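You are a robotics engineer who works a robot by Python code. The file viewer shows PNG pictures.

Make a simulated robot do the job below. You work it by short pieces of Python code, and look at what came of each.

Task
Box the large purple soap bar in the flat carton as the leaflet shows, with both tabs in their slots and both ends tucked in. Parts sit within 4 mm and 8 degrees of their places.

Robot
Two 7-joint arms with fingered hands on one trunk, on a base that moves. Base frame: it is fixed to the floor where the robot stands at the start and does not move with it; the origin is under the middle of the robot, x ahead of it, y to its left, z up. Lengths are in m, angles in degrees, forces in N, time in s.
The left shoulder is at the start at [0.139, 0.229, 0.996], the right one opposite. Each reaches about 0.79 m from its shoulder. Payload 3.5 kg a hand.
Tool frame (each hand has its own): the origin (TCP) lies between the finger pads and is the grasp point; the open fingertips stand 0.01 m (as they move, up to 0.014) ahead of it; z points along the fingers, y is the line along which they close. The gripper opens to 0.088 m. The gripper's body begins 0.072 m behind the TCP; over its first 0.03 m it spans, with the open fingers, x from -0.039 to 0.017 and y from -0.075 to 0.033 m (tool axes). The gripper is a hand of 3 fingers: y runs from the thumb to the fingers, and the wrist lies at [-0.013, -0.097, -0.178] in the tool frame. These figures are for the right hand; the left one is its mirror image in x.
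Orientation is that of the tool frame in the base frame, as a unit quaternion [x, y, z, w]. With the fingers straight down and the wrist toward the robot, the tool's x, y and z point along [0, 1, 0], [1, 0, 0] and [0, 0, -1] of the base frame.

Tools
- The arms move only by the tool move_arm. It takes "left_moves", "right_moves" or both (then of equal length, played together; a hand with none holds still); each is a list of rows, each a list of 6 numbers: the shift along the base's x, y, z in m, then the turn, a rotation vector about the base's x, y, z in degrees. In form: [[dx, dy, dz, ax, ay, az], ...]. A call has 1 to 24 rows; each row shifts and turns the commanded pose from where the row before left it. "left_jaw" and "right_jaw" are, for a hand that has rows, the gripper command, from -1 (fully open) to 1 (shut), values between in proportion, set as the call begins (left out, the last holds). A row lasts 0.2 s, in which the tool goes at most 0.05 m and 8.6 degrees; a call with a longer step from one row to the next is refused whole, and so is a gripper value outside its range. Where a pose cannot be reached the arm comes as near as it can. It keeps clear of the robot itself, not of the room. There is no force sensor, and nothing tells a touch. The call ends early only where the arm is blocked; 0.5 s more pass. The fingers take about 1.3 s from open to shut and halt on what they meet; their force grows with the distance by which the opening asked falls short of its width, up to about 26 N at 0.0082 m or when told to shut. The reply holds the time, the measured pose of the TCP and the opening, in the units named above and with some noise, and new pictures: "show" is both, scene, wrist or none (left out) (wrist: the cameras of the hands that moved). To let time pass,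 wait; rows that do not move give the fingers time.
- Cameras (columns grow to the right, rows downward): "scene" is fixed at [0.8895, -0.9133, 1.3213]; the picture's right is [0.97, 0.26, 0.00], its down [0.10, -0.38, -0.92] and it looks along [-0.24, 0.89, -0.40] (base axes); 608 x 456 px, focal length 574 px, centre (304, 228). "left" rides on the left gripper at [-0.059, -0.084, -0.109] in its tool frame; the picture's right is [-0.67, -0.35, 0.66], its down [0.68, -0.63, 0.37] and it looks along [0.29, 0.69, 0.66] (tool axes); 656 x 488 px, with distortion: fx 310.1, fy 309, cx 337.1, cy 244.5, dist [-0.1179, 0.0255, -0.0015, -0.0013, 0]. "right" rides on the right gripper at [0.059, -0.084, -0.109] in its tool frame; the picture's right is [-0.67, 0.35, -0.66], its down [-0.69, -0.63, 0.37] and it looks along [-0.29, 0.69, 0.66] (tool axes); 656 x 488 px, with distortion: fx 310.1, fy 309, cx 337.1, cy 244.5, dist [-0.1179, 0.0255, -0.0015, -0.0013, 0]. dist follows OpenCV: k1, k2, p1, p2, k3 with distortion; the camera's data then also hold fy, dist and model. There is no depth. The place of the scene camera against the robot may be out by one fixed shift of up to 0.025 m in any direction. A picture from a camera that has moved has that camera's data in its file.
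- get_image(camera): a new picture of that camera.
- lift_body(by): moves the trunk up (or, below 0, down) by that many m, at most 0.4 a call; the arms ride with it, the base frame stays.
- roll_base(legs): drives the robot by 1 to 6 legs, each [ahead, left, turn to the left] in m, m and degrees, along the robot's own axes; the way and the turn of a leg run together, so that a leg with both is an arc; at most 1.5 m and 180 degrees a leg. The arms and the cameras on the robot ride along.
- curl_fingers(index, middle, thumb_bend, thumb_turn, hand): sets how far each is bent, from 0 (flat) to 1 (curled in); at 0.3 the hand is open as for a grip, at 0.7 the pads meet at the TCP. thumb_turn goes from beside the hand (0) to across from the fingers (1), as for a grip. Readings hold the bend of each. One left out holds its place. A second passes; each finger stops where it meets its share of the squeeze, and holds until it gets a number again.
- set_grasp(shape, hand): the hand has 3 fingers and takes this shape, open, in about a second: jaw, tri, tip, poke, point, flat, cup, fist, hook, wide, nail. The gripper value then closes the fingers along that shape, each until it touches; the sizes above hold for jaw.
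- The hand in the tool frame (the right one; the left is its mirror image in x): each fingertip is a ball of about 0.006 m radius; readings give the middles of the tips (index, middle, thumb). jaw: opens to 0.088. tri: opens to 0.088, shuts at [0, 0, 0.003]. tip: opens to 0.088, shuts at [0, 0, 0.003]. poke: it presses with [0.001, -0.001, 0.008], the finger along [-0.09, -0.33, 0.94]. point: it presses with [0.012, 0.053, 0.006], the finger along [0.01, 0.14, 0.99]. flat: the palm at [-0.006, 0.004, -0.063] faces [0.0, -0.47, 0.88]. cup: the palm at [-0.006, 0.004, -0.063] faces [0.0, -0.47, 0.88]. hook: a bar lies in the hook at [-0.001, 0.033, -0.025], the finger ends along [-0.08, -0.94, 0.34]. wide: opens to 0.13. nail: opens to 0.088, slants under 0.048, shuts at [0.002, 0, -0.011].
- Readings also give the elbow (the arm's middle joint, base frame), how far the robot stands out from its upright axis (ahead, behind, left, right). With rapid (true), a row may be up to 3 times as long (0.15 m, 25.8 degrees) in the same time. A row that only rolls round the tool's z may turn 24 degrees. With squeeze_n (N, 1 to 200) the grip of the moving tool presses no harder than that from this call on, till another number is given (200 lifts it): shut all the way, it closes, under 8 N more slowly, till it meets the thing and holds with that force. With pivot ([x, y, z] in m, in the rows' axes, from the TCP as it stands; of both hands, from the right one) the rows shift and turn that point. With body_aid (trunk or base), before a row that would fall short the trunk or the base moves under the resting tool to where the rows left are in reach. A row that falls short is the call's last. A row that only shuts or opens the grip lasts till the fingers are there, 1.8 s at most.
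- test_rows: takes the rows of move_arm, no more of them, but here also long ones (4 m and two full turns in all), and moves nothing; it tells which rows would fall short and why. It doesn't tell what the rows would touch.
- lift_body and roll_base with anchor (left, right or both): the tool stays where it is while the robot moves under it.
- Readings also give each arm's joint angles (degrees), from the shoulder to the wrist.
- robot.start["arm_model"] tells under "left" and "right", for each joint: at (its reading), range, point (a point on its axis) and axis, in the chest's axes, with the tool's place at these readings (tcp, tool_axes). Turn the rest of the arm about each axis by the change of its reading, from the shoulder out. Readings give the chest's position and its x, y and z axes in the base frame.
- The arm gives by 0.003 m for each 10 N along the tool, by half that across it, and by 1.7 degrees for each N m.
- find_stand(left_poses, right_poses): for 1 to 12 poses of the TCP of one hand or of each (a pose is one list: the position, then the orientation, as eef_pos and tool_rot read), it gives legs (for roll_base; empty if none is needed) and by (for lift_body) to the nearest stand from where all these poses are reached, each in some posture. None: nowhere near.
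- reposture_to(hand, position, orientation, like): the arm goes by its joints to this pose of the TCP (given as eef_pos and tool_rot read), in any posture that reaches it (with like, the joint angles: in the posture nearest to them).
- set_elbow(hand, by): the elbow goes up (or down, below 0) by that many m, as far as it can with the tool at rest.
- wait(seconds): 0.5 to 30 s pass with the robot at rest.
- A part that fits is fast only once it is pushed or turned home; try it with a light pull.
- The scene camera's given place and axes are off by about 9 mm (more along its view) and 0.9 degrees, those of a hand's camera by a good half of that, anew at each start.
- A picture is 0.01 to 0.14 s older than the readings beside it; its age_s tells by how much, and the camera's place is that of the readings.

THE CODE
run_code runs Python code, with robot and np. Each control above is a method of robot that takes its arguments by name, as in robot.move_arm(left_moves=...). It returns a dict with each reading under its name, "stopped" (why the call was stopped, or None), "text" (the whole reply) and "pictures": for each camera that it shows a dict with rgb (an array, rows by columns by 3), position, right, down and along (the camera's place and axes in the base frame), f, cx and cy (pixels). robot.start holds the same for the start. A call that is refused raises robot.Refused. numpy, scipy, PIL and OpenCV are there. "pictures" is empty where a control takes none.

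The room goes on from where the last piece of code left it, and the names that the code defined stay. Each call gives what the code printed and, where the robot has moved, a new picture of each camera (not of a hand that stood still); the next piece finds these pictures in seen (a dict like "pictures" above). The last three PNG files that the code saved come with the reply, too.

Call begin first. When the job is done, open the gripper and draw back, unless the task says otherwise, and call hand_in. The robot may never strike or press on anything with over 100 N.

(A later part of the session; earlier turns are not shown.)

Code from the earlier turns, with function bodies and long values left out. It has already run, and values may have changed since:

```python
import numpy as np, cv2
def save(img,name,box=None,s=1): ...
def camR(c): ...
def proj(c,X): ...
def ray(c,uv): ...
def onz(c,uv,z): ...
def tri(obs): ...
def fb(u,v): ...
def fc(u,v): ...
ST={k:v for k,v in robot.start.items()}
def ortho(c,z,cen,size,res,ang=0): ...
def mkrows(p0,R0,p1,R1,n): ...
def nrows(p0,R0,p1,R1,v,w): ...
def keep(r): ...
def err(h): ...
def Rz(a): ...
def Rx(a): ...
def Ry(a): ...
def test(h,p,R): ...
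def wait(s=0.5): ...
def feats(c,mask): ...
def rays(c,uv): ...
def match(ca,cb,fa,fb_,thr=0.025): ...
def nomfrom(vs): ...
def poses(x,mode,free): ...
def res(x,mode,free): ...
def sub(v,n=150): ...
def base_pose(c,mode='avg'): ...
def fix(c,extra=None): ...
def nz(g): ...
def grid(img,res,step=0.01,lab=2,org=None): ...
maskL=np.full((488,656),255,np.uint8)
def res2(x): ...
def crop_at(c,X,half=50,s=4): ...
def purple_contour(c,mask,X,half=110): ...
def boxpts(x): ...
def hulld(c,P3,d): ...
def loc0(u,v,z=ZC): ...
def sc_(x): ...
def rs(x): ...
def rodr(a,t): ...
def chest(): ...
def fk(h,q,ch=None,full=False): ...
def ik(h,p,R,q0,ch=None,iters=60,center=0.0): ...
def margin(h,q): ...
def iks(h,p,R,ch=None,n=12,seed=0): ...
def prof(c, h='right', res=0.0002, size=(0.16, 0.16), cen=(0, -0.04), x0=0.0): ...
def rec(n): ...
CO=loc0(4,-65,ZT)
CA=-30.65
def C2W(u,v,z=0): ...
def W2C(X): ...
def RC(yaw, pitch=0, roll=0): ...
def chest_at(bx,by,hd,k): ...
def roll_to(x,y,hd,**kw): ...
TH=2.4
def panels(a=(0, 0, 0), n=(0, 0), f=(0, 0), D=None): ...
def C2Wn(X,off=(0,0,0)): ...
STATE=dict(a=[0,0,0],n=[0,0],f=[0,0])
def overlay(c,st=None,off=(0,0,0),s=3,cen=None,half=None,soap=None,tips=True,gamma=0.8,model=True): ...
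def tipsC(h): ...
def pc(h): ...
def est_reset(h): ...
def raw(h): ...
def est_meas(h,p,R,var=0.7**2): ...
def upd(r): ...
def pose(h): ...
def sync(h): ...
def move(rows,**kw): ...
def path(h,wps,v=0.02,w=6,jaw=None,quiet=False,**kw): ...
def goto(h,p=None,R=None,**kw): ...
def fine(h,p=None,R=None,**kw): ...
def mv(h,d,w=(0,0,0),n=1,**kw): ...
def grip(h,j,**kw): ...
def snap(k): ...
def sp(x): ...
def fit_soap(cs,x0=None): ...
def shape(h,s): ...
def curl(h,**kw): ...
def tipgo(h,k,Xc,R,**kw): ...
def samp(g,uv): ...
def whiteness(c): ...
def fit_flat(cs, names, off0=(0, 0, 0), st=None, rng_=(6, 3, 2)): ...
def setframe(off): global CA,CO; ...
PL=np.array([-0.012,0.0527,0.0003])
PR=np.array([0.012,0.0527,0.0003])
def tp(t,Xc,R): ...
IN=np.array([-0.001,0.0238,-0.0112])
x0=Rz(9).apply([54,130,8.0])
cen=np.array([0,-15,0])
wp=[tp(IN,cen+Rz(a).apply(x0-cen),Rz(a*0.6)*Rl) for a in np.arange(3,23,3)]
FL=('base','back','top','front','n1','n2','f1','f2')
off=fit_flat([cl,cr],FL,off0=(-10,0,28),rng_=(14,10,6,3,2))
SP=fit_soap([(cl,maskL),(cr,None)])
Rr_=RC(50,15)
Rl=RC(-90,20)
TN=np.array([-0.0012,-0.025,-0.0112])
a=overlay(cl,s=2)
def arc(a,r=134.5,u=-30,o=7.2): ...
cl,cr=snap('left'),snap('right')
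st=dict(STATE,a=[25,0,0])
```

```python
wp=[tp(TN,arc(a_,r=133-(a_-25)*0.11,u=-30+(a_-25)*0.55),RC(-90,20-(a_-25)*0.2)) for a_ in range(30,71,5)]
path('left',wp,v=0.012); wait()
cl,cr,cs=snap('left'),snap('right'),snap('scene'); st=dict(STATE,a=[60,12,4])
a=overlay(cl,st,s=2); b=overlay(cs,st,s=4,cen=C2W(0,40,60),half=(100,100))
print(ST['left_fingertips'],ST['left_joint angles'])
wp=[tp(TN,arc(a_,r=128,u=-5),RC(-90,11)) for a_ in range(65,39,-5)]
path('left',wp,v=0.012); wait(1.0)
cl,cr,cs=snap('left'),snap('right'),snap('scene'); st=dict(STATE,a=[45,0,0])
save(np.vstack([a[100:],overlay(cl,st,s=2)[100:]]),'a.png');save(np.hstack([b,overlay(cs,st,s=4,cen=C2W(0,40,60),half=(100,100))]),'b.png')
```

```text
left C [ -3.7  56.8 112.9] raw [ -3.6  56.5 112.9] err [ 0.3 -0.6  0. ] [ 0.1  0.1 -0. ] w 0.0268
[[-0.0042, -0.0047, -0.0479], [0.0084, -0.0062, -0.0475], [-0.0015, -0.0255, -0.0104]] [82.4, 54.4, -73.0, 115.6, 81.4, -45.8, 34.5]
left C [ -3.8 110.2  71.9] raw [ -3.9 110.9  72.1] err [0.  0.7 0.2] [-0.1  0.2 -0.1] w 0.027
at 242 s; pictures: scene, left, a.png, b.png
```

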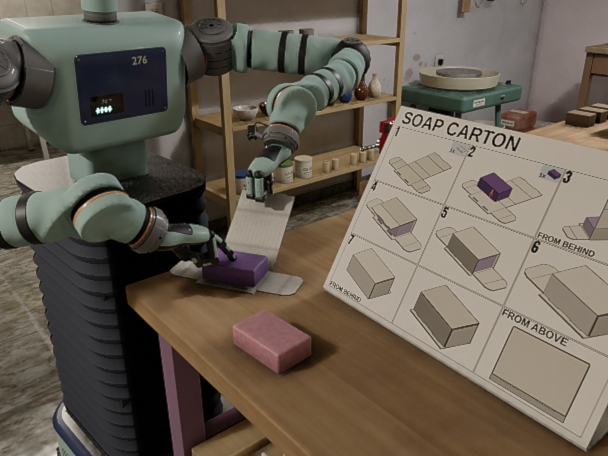

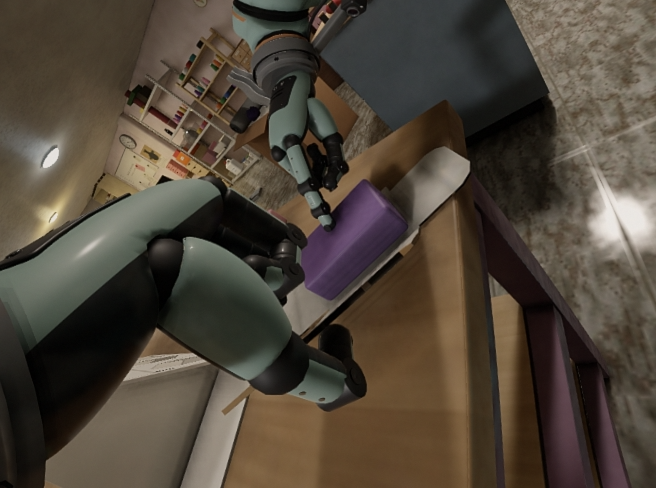

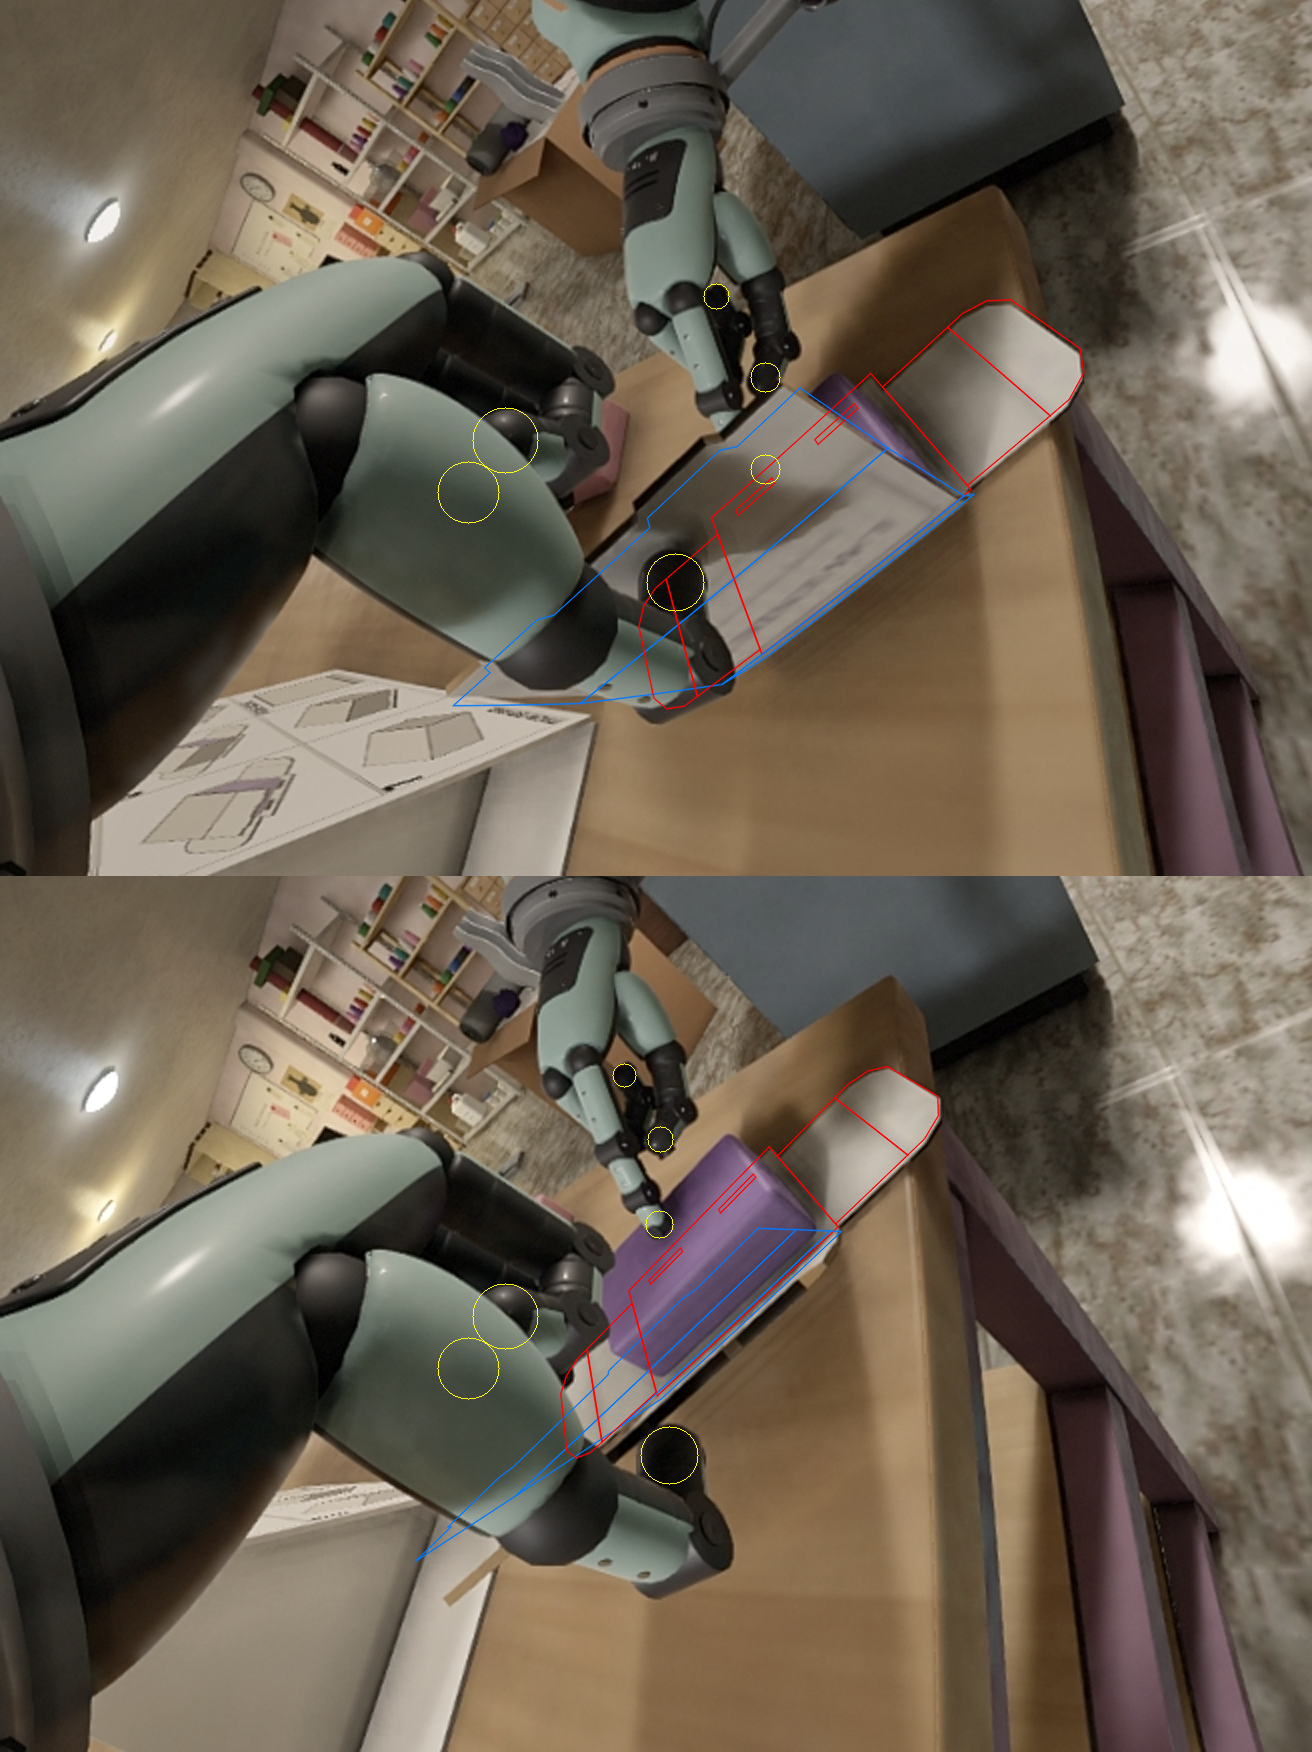

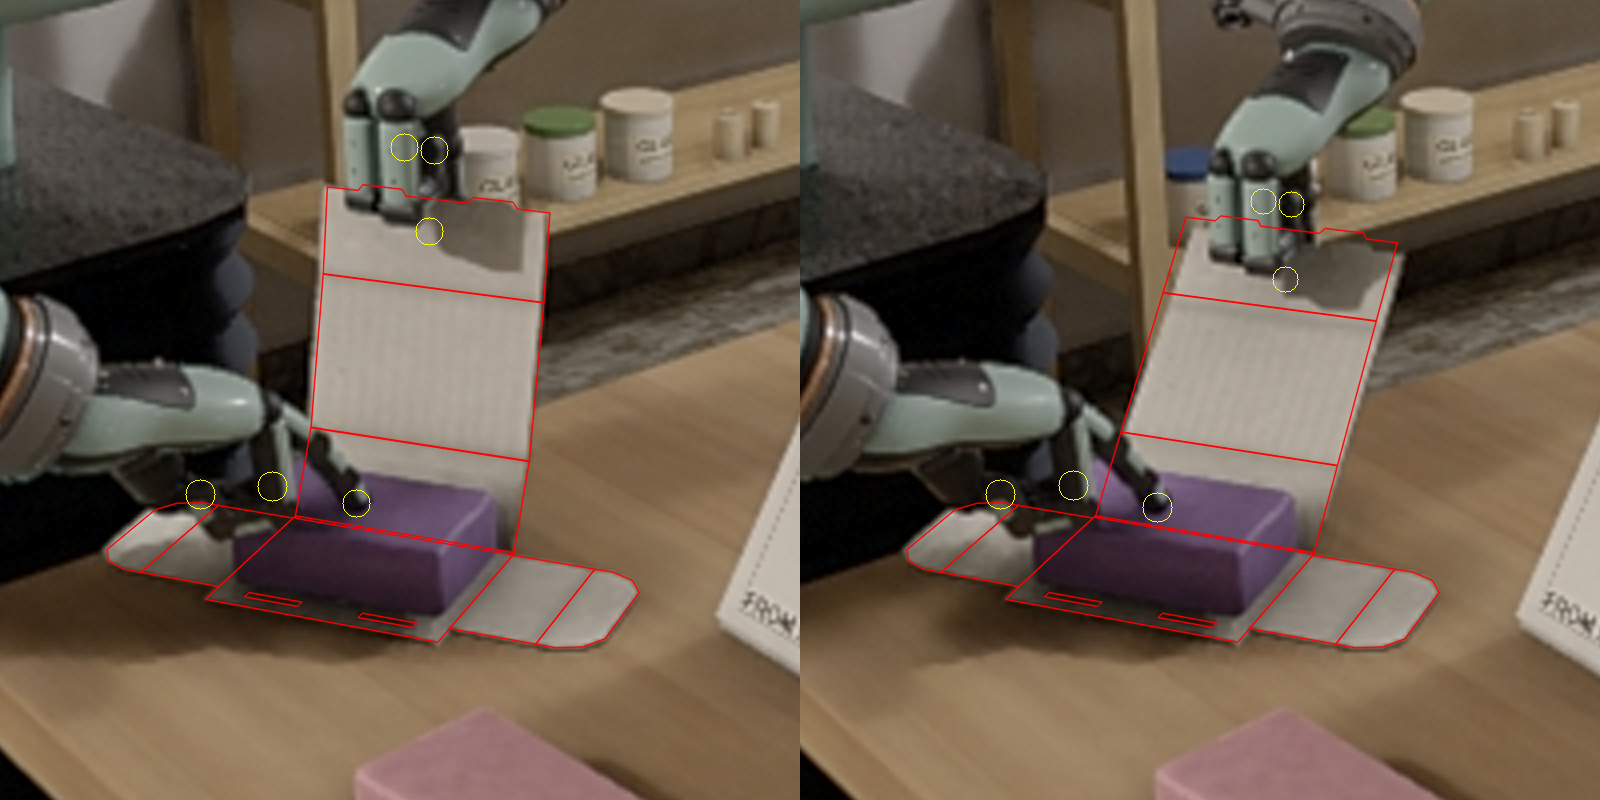

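```python
def plane(c,o,ex,ez,xr,zr,res=0.25,gamma=0.75,st=None,marks=True):
    o,ex,ez=map(lambda a:np.array(a,float),(o,ex,ez))
    xs=np.arange(xr[0],xr[1],res); zs=np.arange(zr[1],zr[0],-res)
    X=o+xs[None,:,None]*ex+zs[:,None,None]*ez; W=C2Wn(X.reshape(-1,3))
    uv=proj(c,W); Y=(W-c['position'])@camR(c).T
    uv[(Y[:,2]<=0.005)|(np.hypot(Y[:,0],Y[:,1])>1.8*Y[:,2])]=-10
    uv=uv.reshape(len(zs),len(xs),2).astype(np.float32)
    im=cv2.remap(c['rgb'],uv[...,0],uv[...,1],cv2.INTER_CUBIC); im=(255*(im/255.)**gamma).astype(np.uint8)
    px=lambda P:(((np.atleast_2d(P)-o)@ex-xr[0])/res,(zr[1]-(np.atleast_2d(P)-o)@ez)/res)
    if st is not None:
        for nm,oo,e,t,nn,ol in panels(**st):
            if nm=='slot' or abs(np.dot(t,np.cross(ex,ez)))<0.9: continue
            l=[a for a,b in ol]; a,b=px([oo+e*min(l),oo+e*max(l)])
            cv2.line(im,(int(a[0]*16),int(b[0]*16)),(int(a[1]*16),int(b[1]*16)),(255,0,0),1,cv2.LINE_AA,4)
    if marks:
        for h in('left','right'):
            for T in tipsC(h):
                a,b=px(T); cv2.circle(im,(int(a[0]),int(b[0])),int(6/res),(255,255,0) if h=='left' else (0,255,255),1)
    return grid(im,res/1000,org=(-xr[0]/res,zr[1]/res))
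def side(c,U=-50.3,xr=(-80,190),zr=(-15,150),res=0.3,**kw): return plane(c,(U,0,0),(0,1,0),(0,0,1),xr,zr,res,**kw)
ims=[side(cr,st=dict(STATE,a=[33,9,2]),xr=(10,190),zr=(-15,120))]
wp=[tp(TN,arc(a_,r=128,u=-5),RC(-90,11)) for a_ in range(35,14,-5)]
path('left',wp,v=0.012); wait(1.0)
cl,cr=snap('left'),snap('right')
ims.append(side(cr,st=dict(STATE,a=[25,0,0]),xr=(10,190),zr=(-15,120)))
save(np.hstack(ims),'a.png',s=1.2); save(overlay(cl,dict(STATE,a=[25,0,0]),s=2),'b.png')
```

```text
left C [ -3.2 132.6  21. ] raw [ -2.5 132.9  20.8] err [ 0.6  0.2 -0.2] [ 0.  -0.   0.1] w 0.0269
at 244 s; pictures: scene, left, a.png, b.png
```

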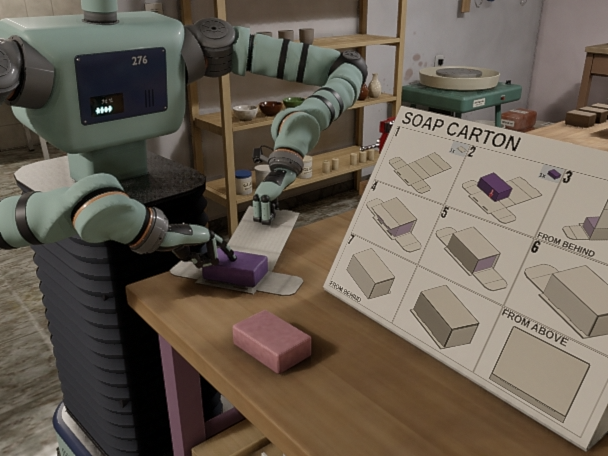

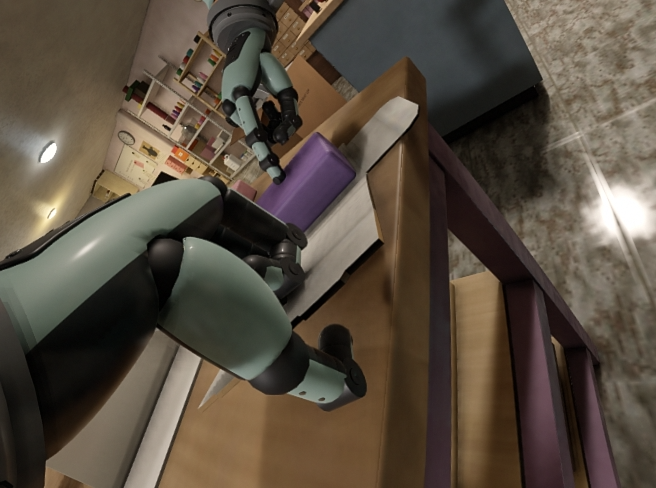

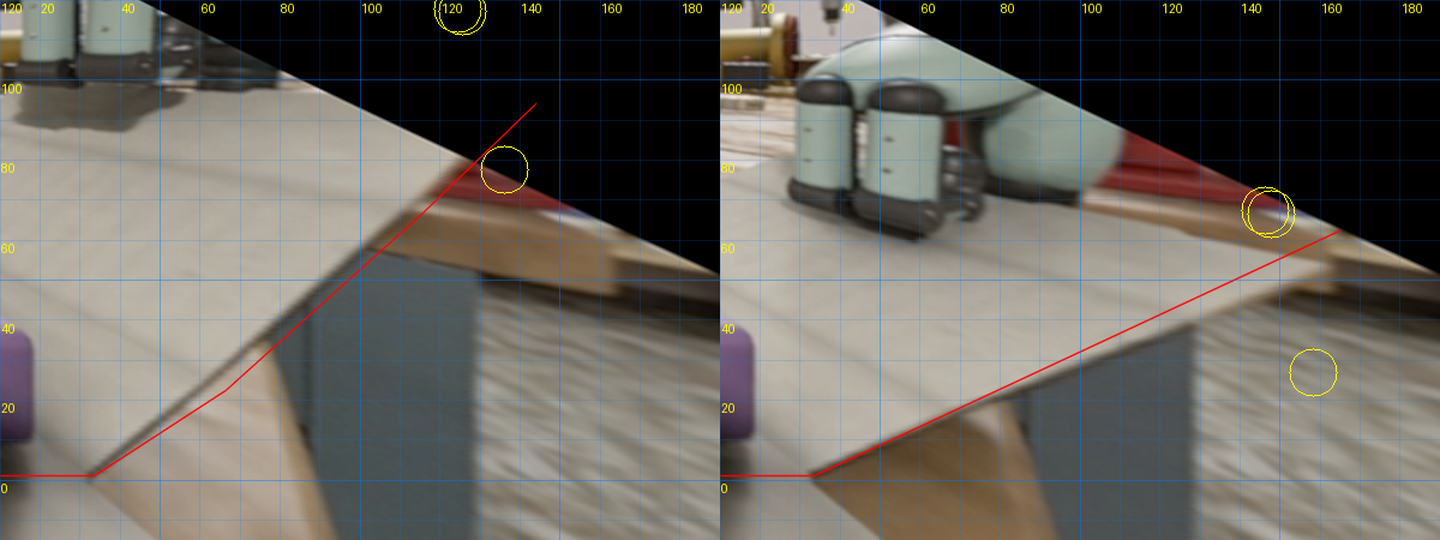

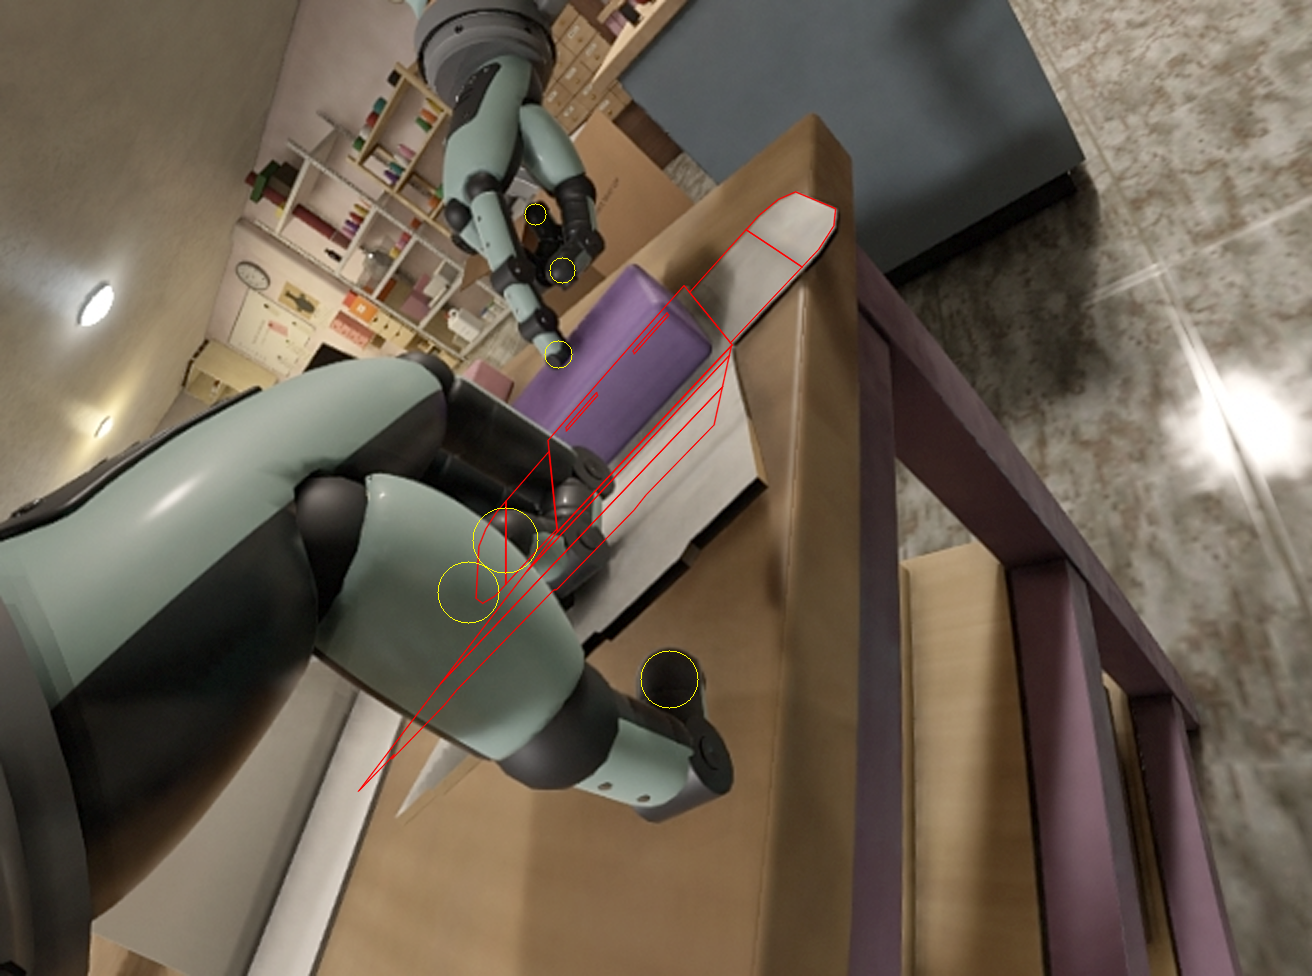

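```python
path('left',[tp(TN,arc(27,r=135,u=-5),RC(-90,11)),tp(TN,arc(27,r=200,u=-5),RC(-90,11))],v=0.012); wait(1.5)
cl,cr=snap('left'),snap('right')
save(side(cr,st=dict(STATE,a=[33,0,0]),xr=(10,190),zr=(-15,120)),'a.png',s=1.5); save(overlay(cl,dict(STATE,a=[33,0,0]),s=2),'b.png')
```

```text
left C [ -4.2 187.3  79.7] raw [ -4.5 186.7  79.9] err [-0.5 -0.9  0.3] [-0.  -0.1  0.1] w 0.0269
at 248 s; pictures: scene, left, a.png, b.png
```

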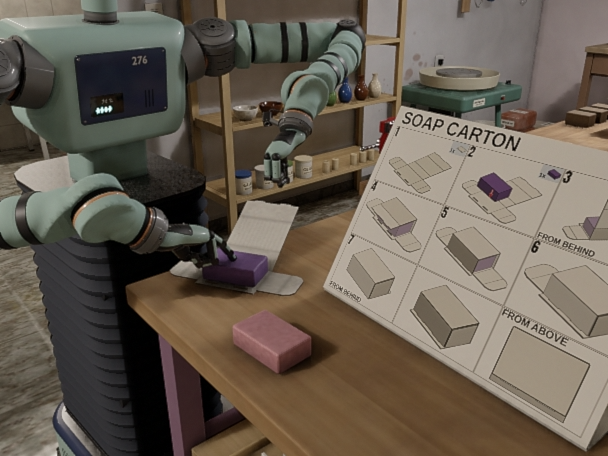

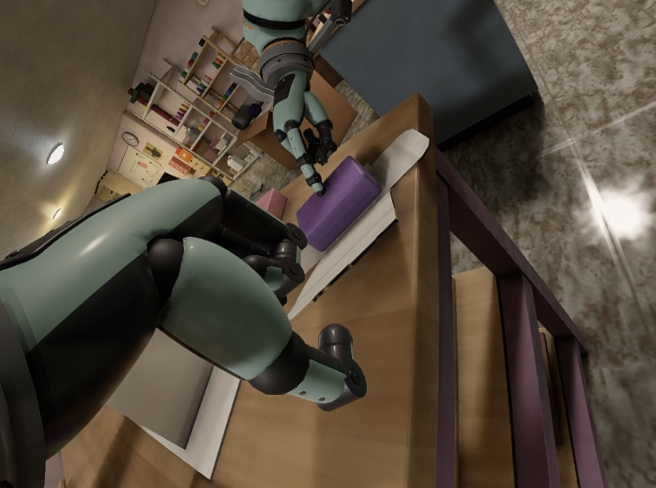

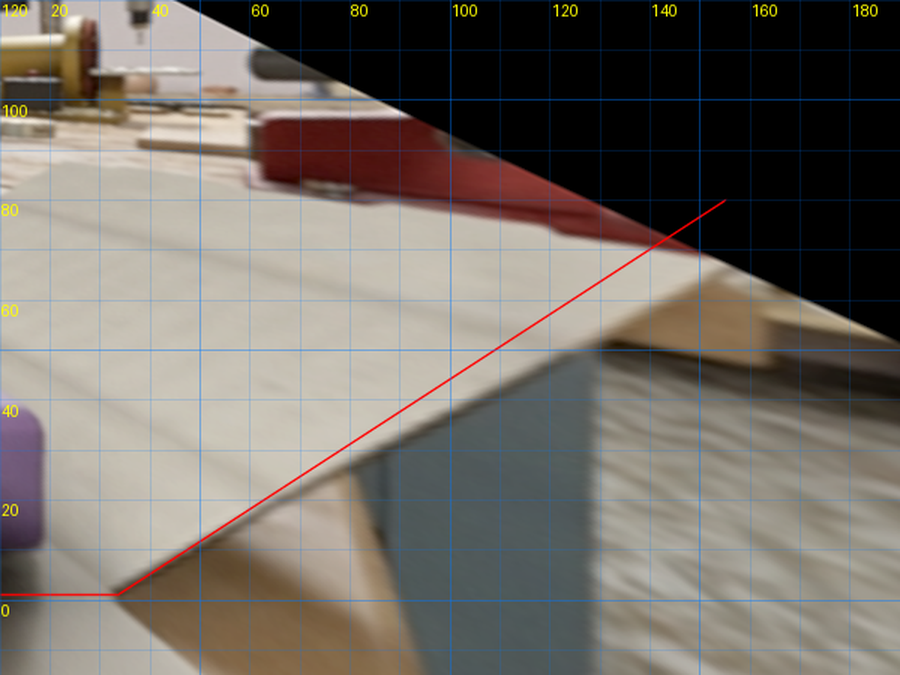

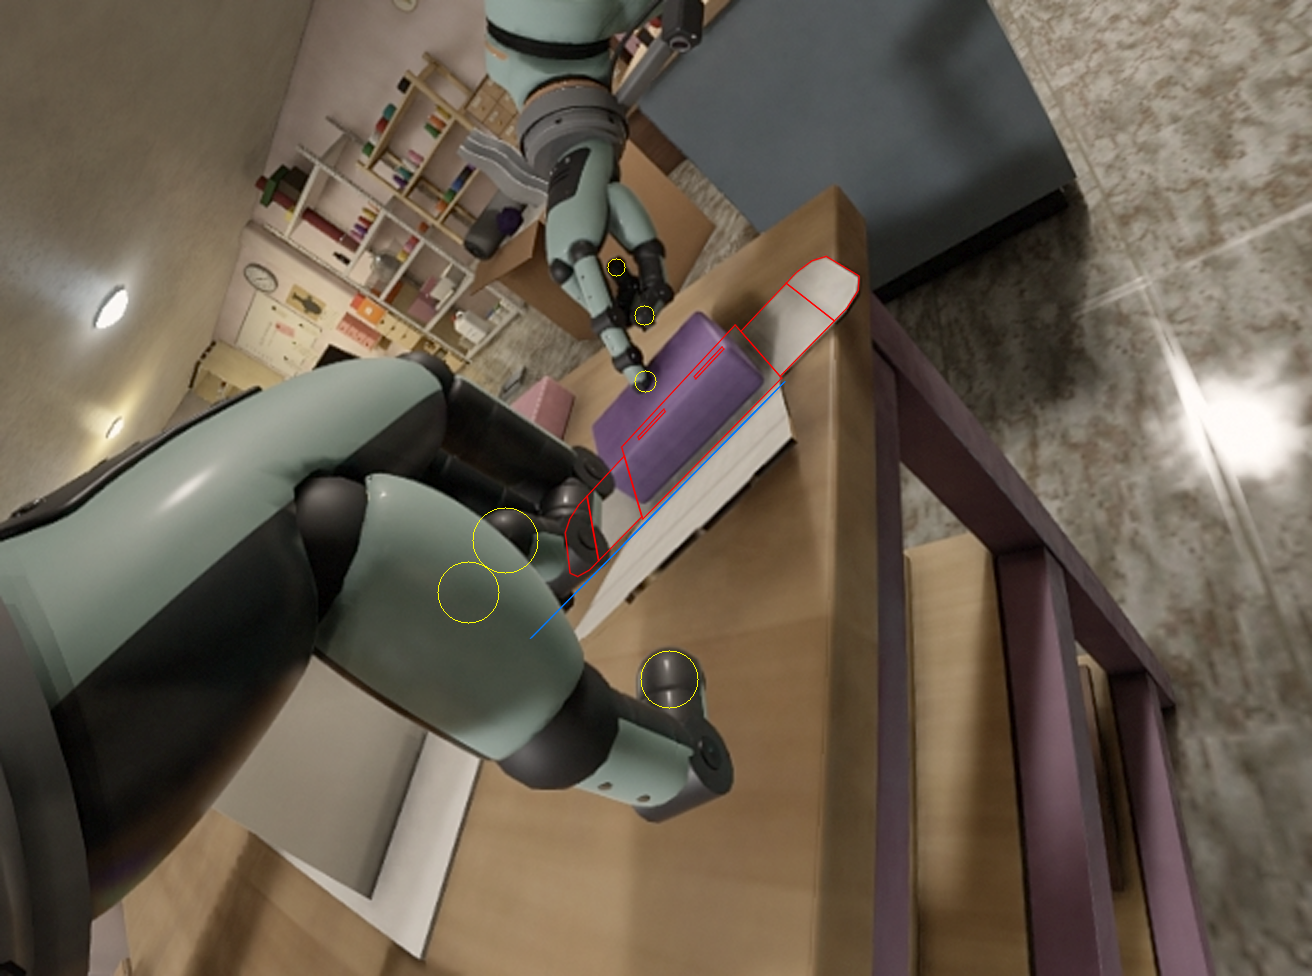

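```python
STATE['a']=[29.5,-2,0]
mv('right',(0,0,25),n=3)
Rh=RC(80,0,-22)
print(test('right',C2W(-70,0,50),Rh))
print([(q.round(0),margin('right',q).round(0)) for q in iks('right',C2W(-70,0,12),Rh,n=10)],ST['right_joint angles'])
goto('right',C2W(-72,-15,70),Rh)
shape('right','tip'); grip('right',0.25); wait(); print(ST['right_fingertips'],ST['right_joint angles'])
fine('right',C2W(-72,0,17),Rh,v=0.012)
for k in range(5):
    mv('right',(0,0,-1.5)); print(tipsC('right')[[0,2]].round(1).tolist(),W2C(raw('right')[0]).round(1))
wait(); cl,cr=snap('left'),snap('right')
save(overlay(cl,soap=SP,s=6,cen=C2W(-60,0,10),half=(80,60)),'a.png')
```

```text
every row is in reach
right fingertips at the last pose, as now bent (base frame): [[0.502, -0.098, 0.906], [0.488, -0.155, 0.958], [0.484, -0.121, 0.926]]
[(array([  46.,   51.,  -46.,  116., -123.,   68.,  109.]), np.float64(28.0)), (array([ 56.,  57., -60., 117.,  94., -54., -35.]), np.float64(27.0)), (array([ 110.,   53., -128.,  116., -149.,   -2., -156.]), np.float64(15.0)), (array([ 26., -10.,   5., 115., 150., 153.,  26.]), np.float64(11.0))] [44.2, 47.7, -32.9, 101.4, 107.7, -69.6, -17.0]
right C [-73.7 -14.9  71.3] raw [-74.2 -14.9  71.7] err [-1.7  0.2  1.3] [ 0.2 -0.2  0.3] w 0.0808
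[[-0.0005, 0.022, 0.0028], [-0.0072, -0.0028, -0.04], [0.0004, -0.0233, 0.0037]] [46.8, 52.2, -36.3, 120.2, 103.9, -78.6, -29.1]
right C [-71.8   0.   16.8] raw [-71.1   0.   16.2] err [ 0.2 -0.  -0.2] [-0. -0. -0.] w 0.033
[[-66.5, 21.2, 12.8], [-74.9, -23.4, 11.6]] [-71.9  -1.1  14.7]
[[-66.5, 21.2, 11.2], [-74.9, -23.3, 10.1]] [-71.8  -0.1  13.4]
[[-66.4, 21.6, 9.9], [-74.9, -22.9, 8.8]] [-71.5   1.9  13.2]
[[-66.4, 22.0, 8.8], [-74.8, -22.5, 7.7]] [-71.8   2.1  12.9]
[[-66.6, 22.4, 10.2], [-74.7, -21.7, 11.1]] [-72.    1.1  13.1]
at 260 s; pictures: scene, right, a.png
```

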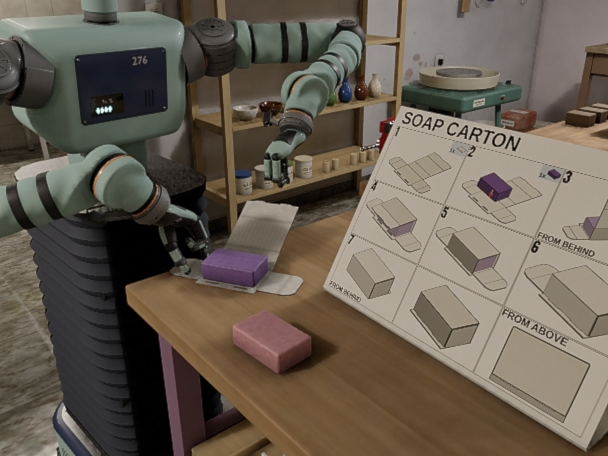

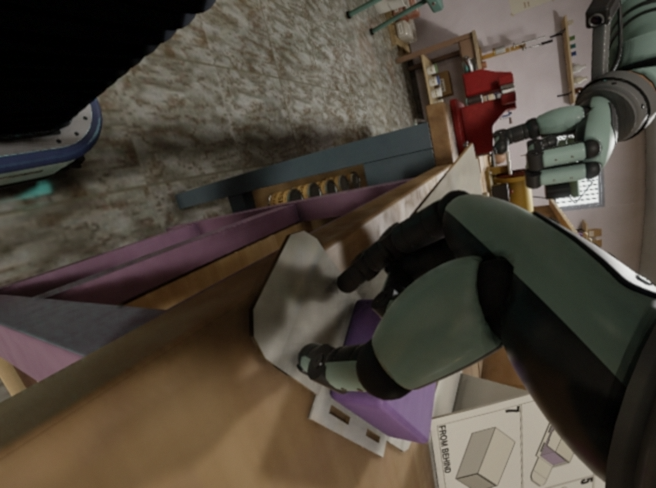

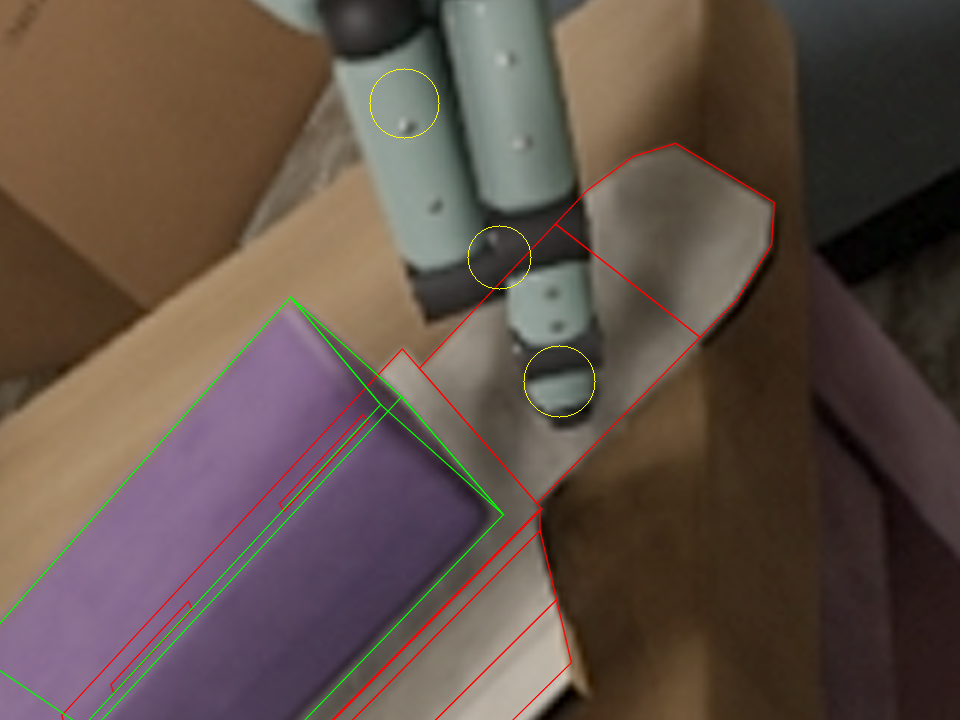

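```python
mv('right',(0,0,1.3))
path('left',[tp(TN,arc(24,r=160,u=-15),RC(-90,15)),tp(TN,arc(24,r=130,u=-15),RC(-90,15))],v=0.012)
wp=[tp(TN,arc(a_,r=129,u=-15),RC(-90,15-(a_-25)*0.15)) for a_ in range(30,104,6)]
path('left',wp,v=0.015); wait()
cl,cs=snap('left'),snap('scene'); st=dict(STATE,a=[92,15,4])
b=overlay(cs,st,s=4,cen=C2W(0,20,70),half=(100,100)); a=overlay(cl,st,s=2,soap=SP)
wp=[tp(TN,arc(a_,r=129,u=-15),RC(-90,5)) for a_ in range(96,65,-6)]+[tp(TN,arc(62,r=140,u=-15),RC(-90,5)),tp(TN,arc(55,r=175,u=-15),RC(-90,5))]
path('left',wp,v=0.015); wait(1.0)
cl,cs=snap('left'),snap('scene'); st=dict(STATE,a=[67,0,0])
save(np.vstack([a[200:],overlay(cl,st,s=2,soap=SP)[200:]]),'a.png');save(np.hstack([b,overlay(cs,st,s=4,cen=C2W(0,20,70),half=(100,100))]),'b.png')
```

```text
left C [-14.3 128.2  42.1] raw [-14.9 128.2  41.1] err [-0.5  0.1 -1. ] [-0.1  0.1  0. ] w 0.0269
left C [-14.  -12.2 119.5] raw [-14.  -12.2 119.5] err [-0.2 -0.3  0.3] [-0.  -0.2 -0.3] w 0.027
left C [-12.7 115.9 130.9] raw [-12.4 116.6 130.7] err [ 1.2  1.9 -0.6] [0.1 0.1 0.2] w 0.0266
at 269 s; pictures: scene, right, left, a.png, b.png
```

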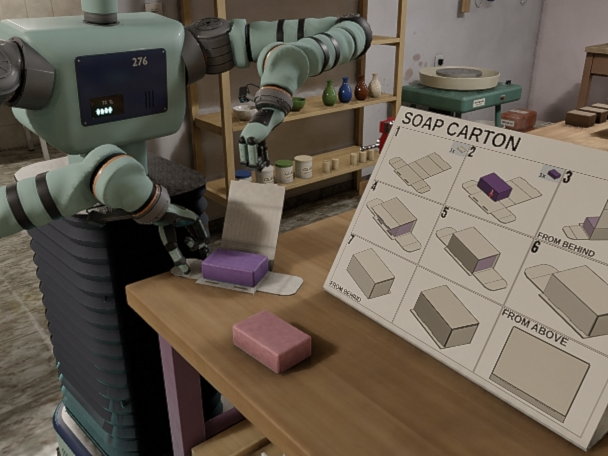

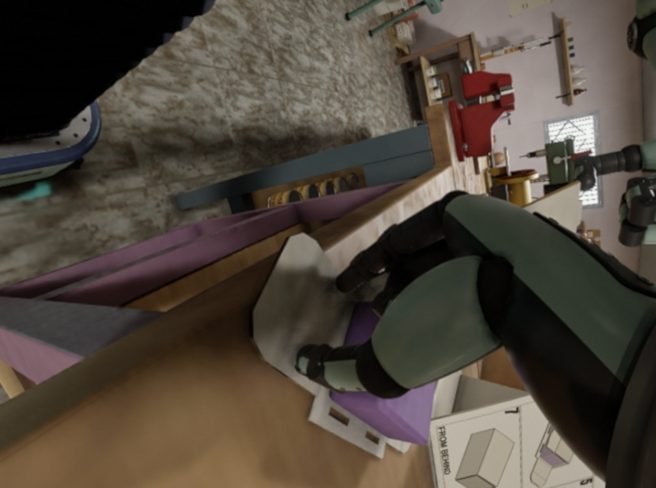

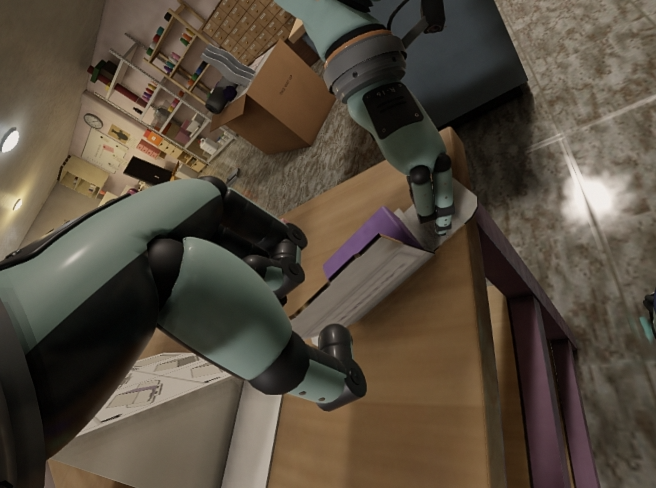

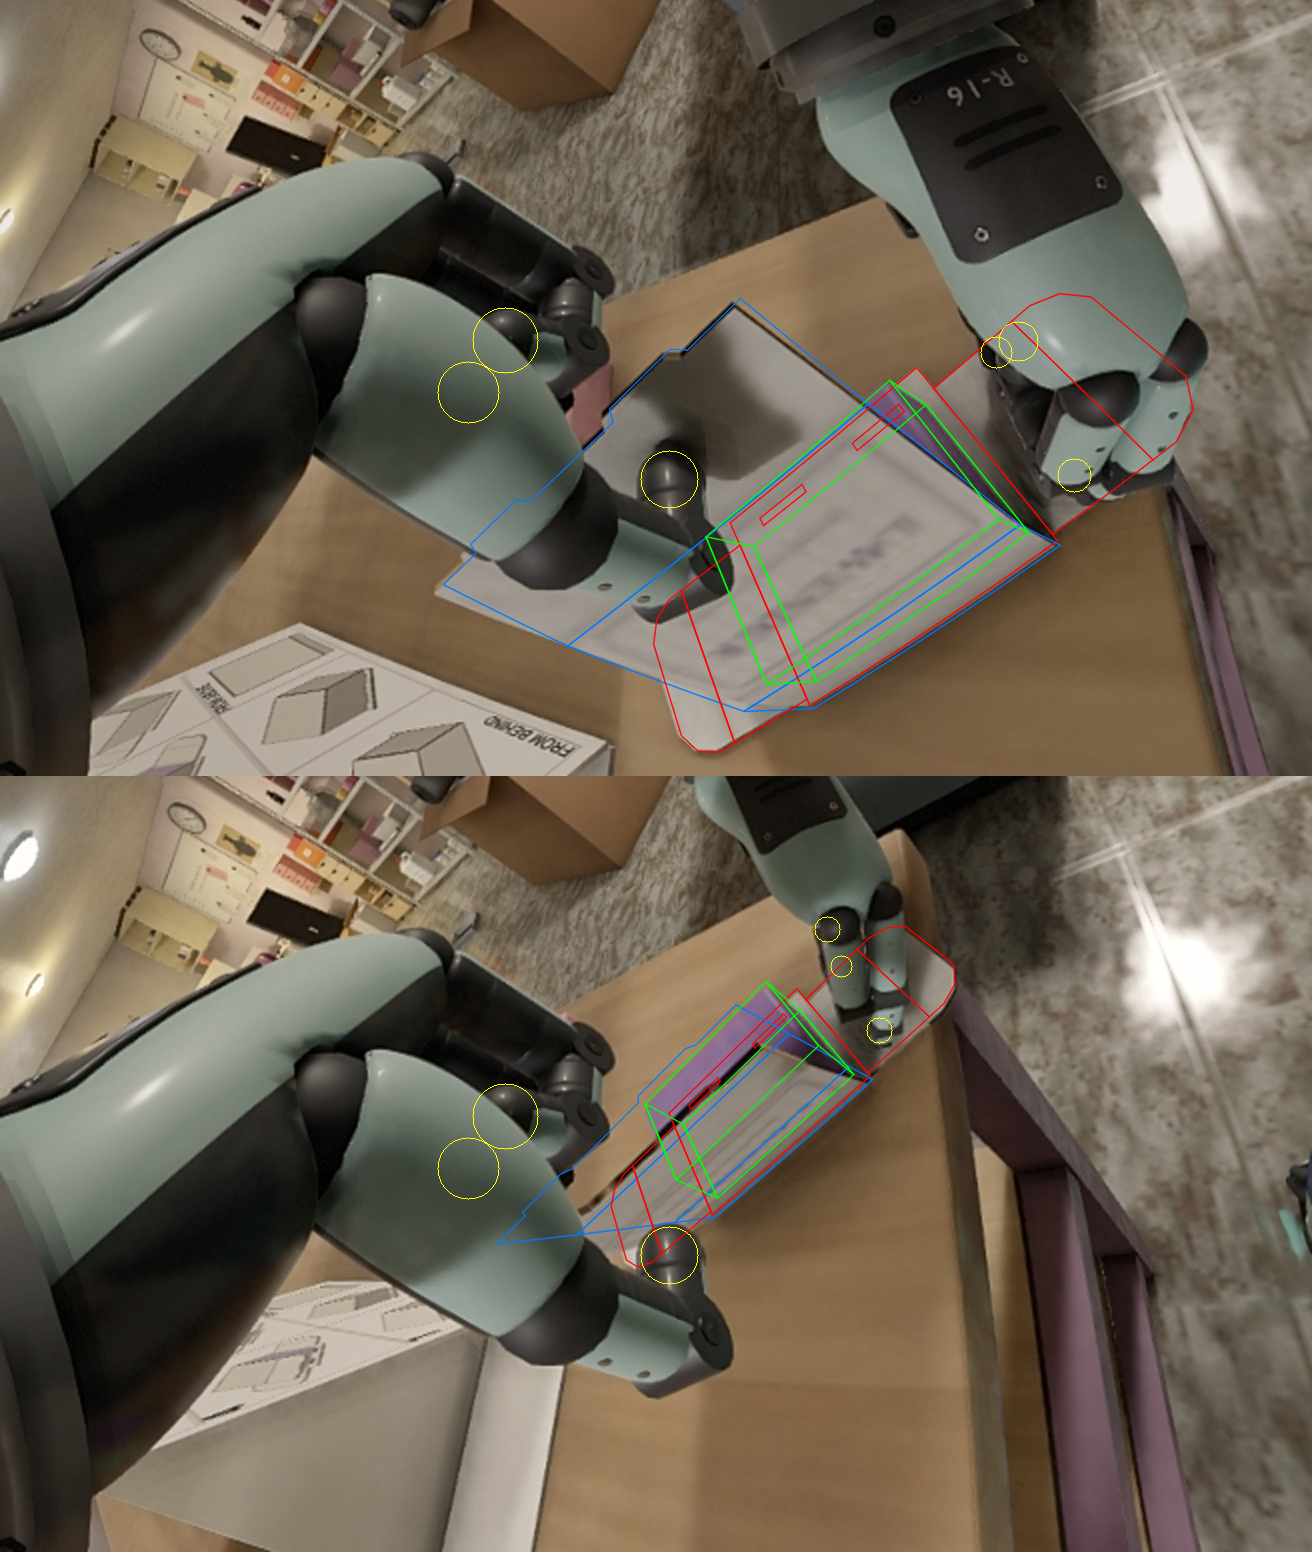

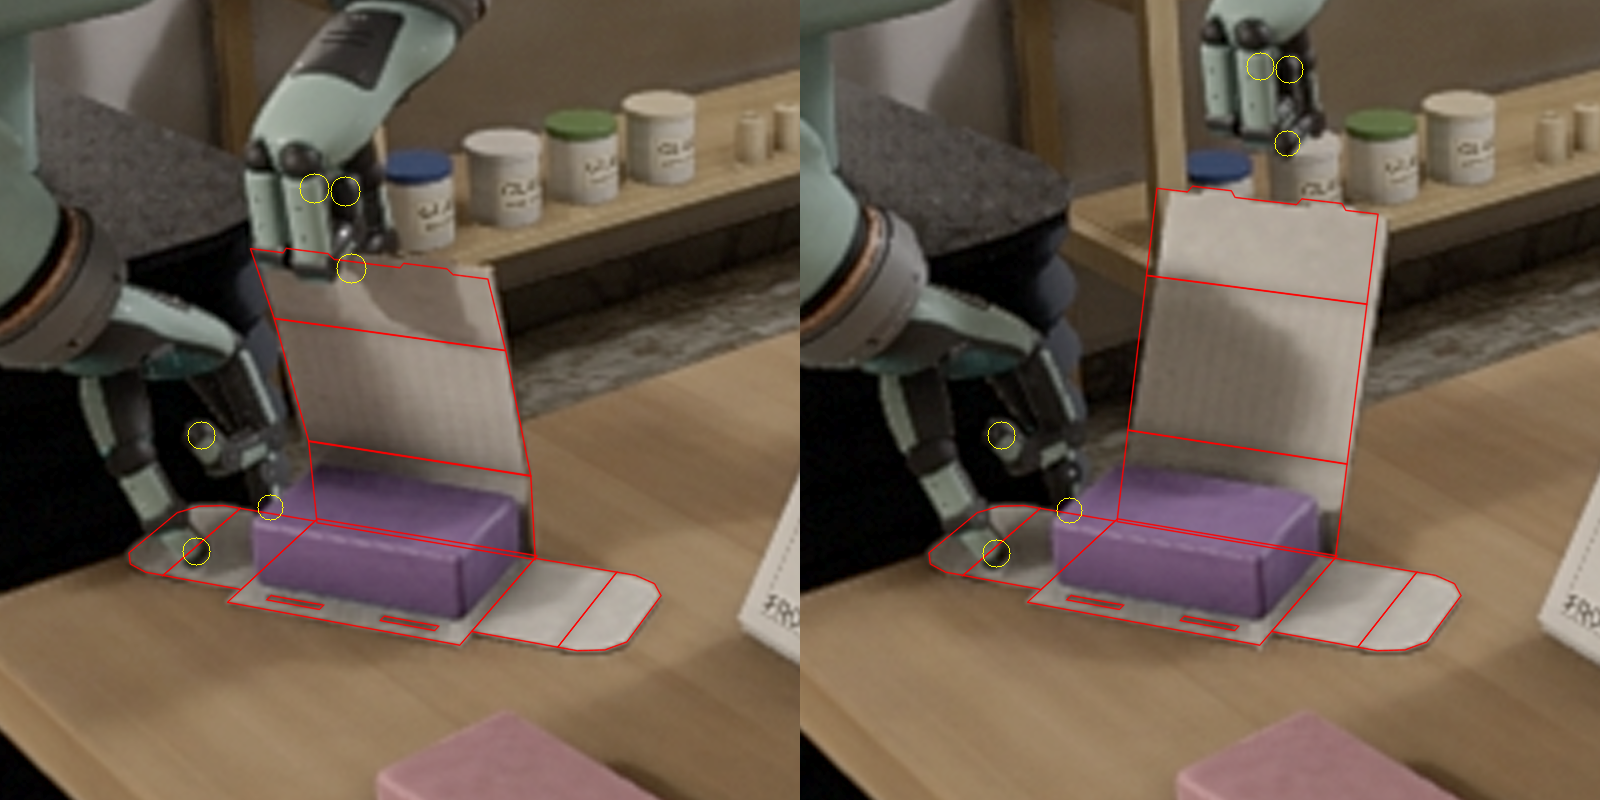

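```python
STATE['a']=[62,-1,0]
goto('left',C2W(-10,190,110),RC(-90,15))
shape('left','point'); wait()
Rl=RC(-90,28)
print(test('left',*tp(PL,(-15,80,35),Rl)))
path('left',[tp(PL,(-15,150,60),Rl),tp(PL,(-15,85,34),Rl),tp(PL,arc(55,r=37,u=-15,o=9),Rl)],v=0.015)
path('left',[tp(PL,arc(a_,r=37,u=-15,o=8.5),Rl) for a_ in range(62,99,6)],v=0.004); wait()
cl,cs=snap('left'),snap('scene'); st=dict(STATE,a=[98,0,0])
save(overlay(cl,st,s=2,soap=SP),'a.png'); save(side(cl,st=st,xr=(-60,80),zr=(-15,120),res=0.2),'b.png')
print(tipsC('left')[0],ST['left_joint angles'])
```

```text
left C [ -9.9 189.2 110.2] raw [ -9.8 188.7 110.4] err [ 0.1 -0.8  0.2] [-0.   0.1 -0.1] w 0.0266
every row is in reach
left fingertips at the last pose, as now bent (base frame): [[0.561, -0.077, 0.895], [0.588, -0.005, 0.909], [0.561, -0.043, 0.902]]
left C [ -2.7 105.8   1.6] raw [ -2.7 105.3   1.5] err [ 0.  -3.  -0.3] [0.1 0.2 0. ] w 0.0
left C [-2.8 84.4 14. ] raw [-2.5 85.4 13.4] err [ 0.3  1.  -0.6] [-0.  -0.1  0.1] w 0.0803
[-13.776   39.2377  38.8199] [47.9, 53.4, -60.1, 115.1, 57.7, -24.3, 15.4]
at 278 s; pictures: scene, left, a.png, b.png
```

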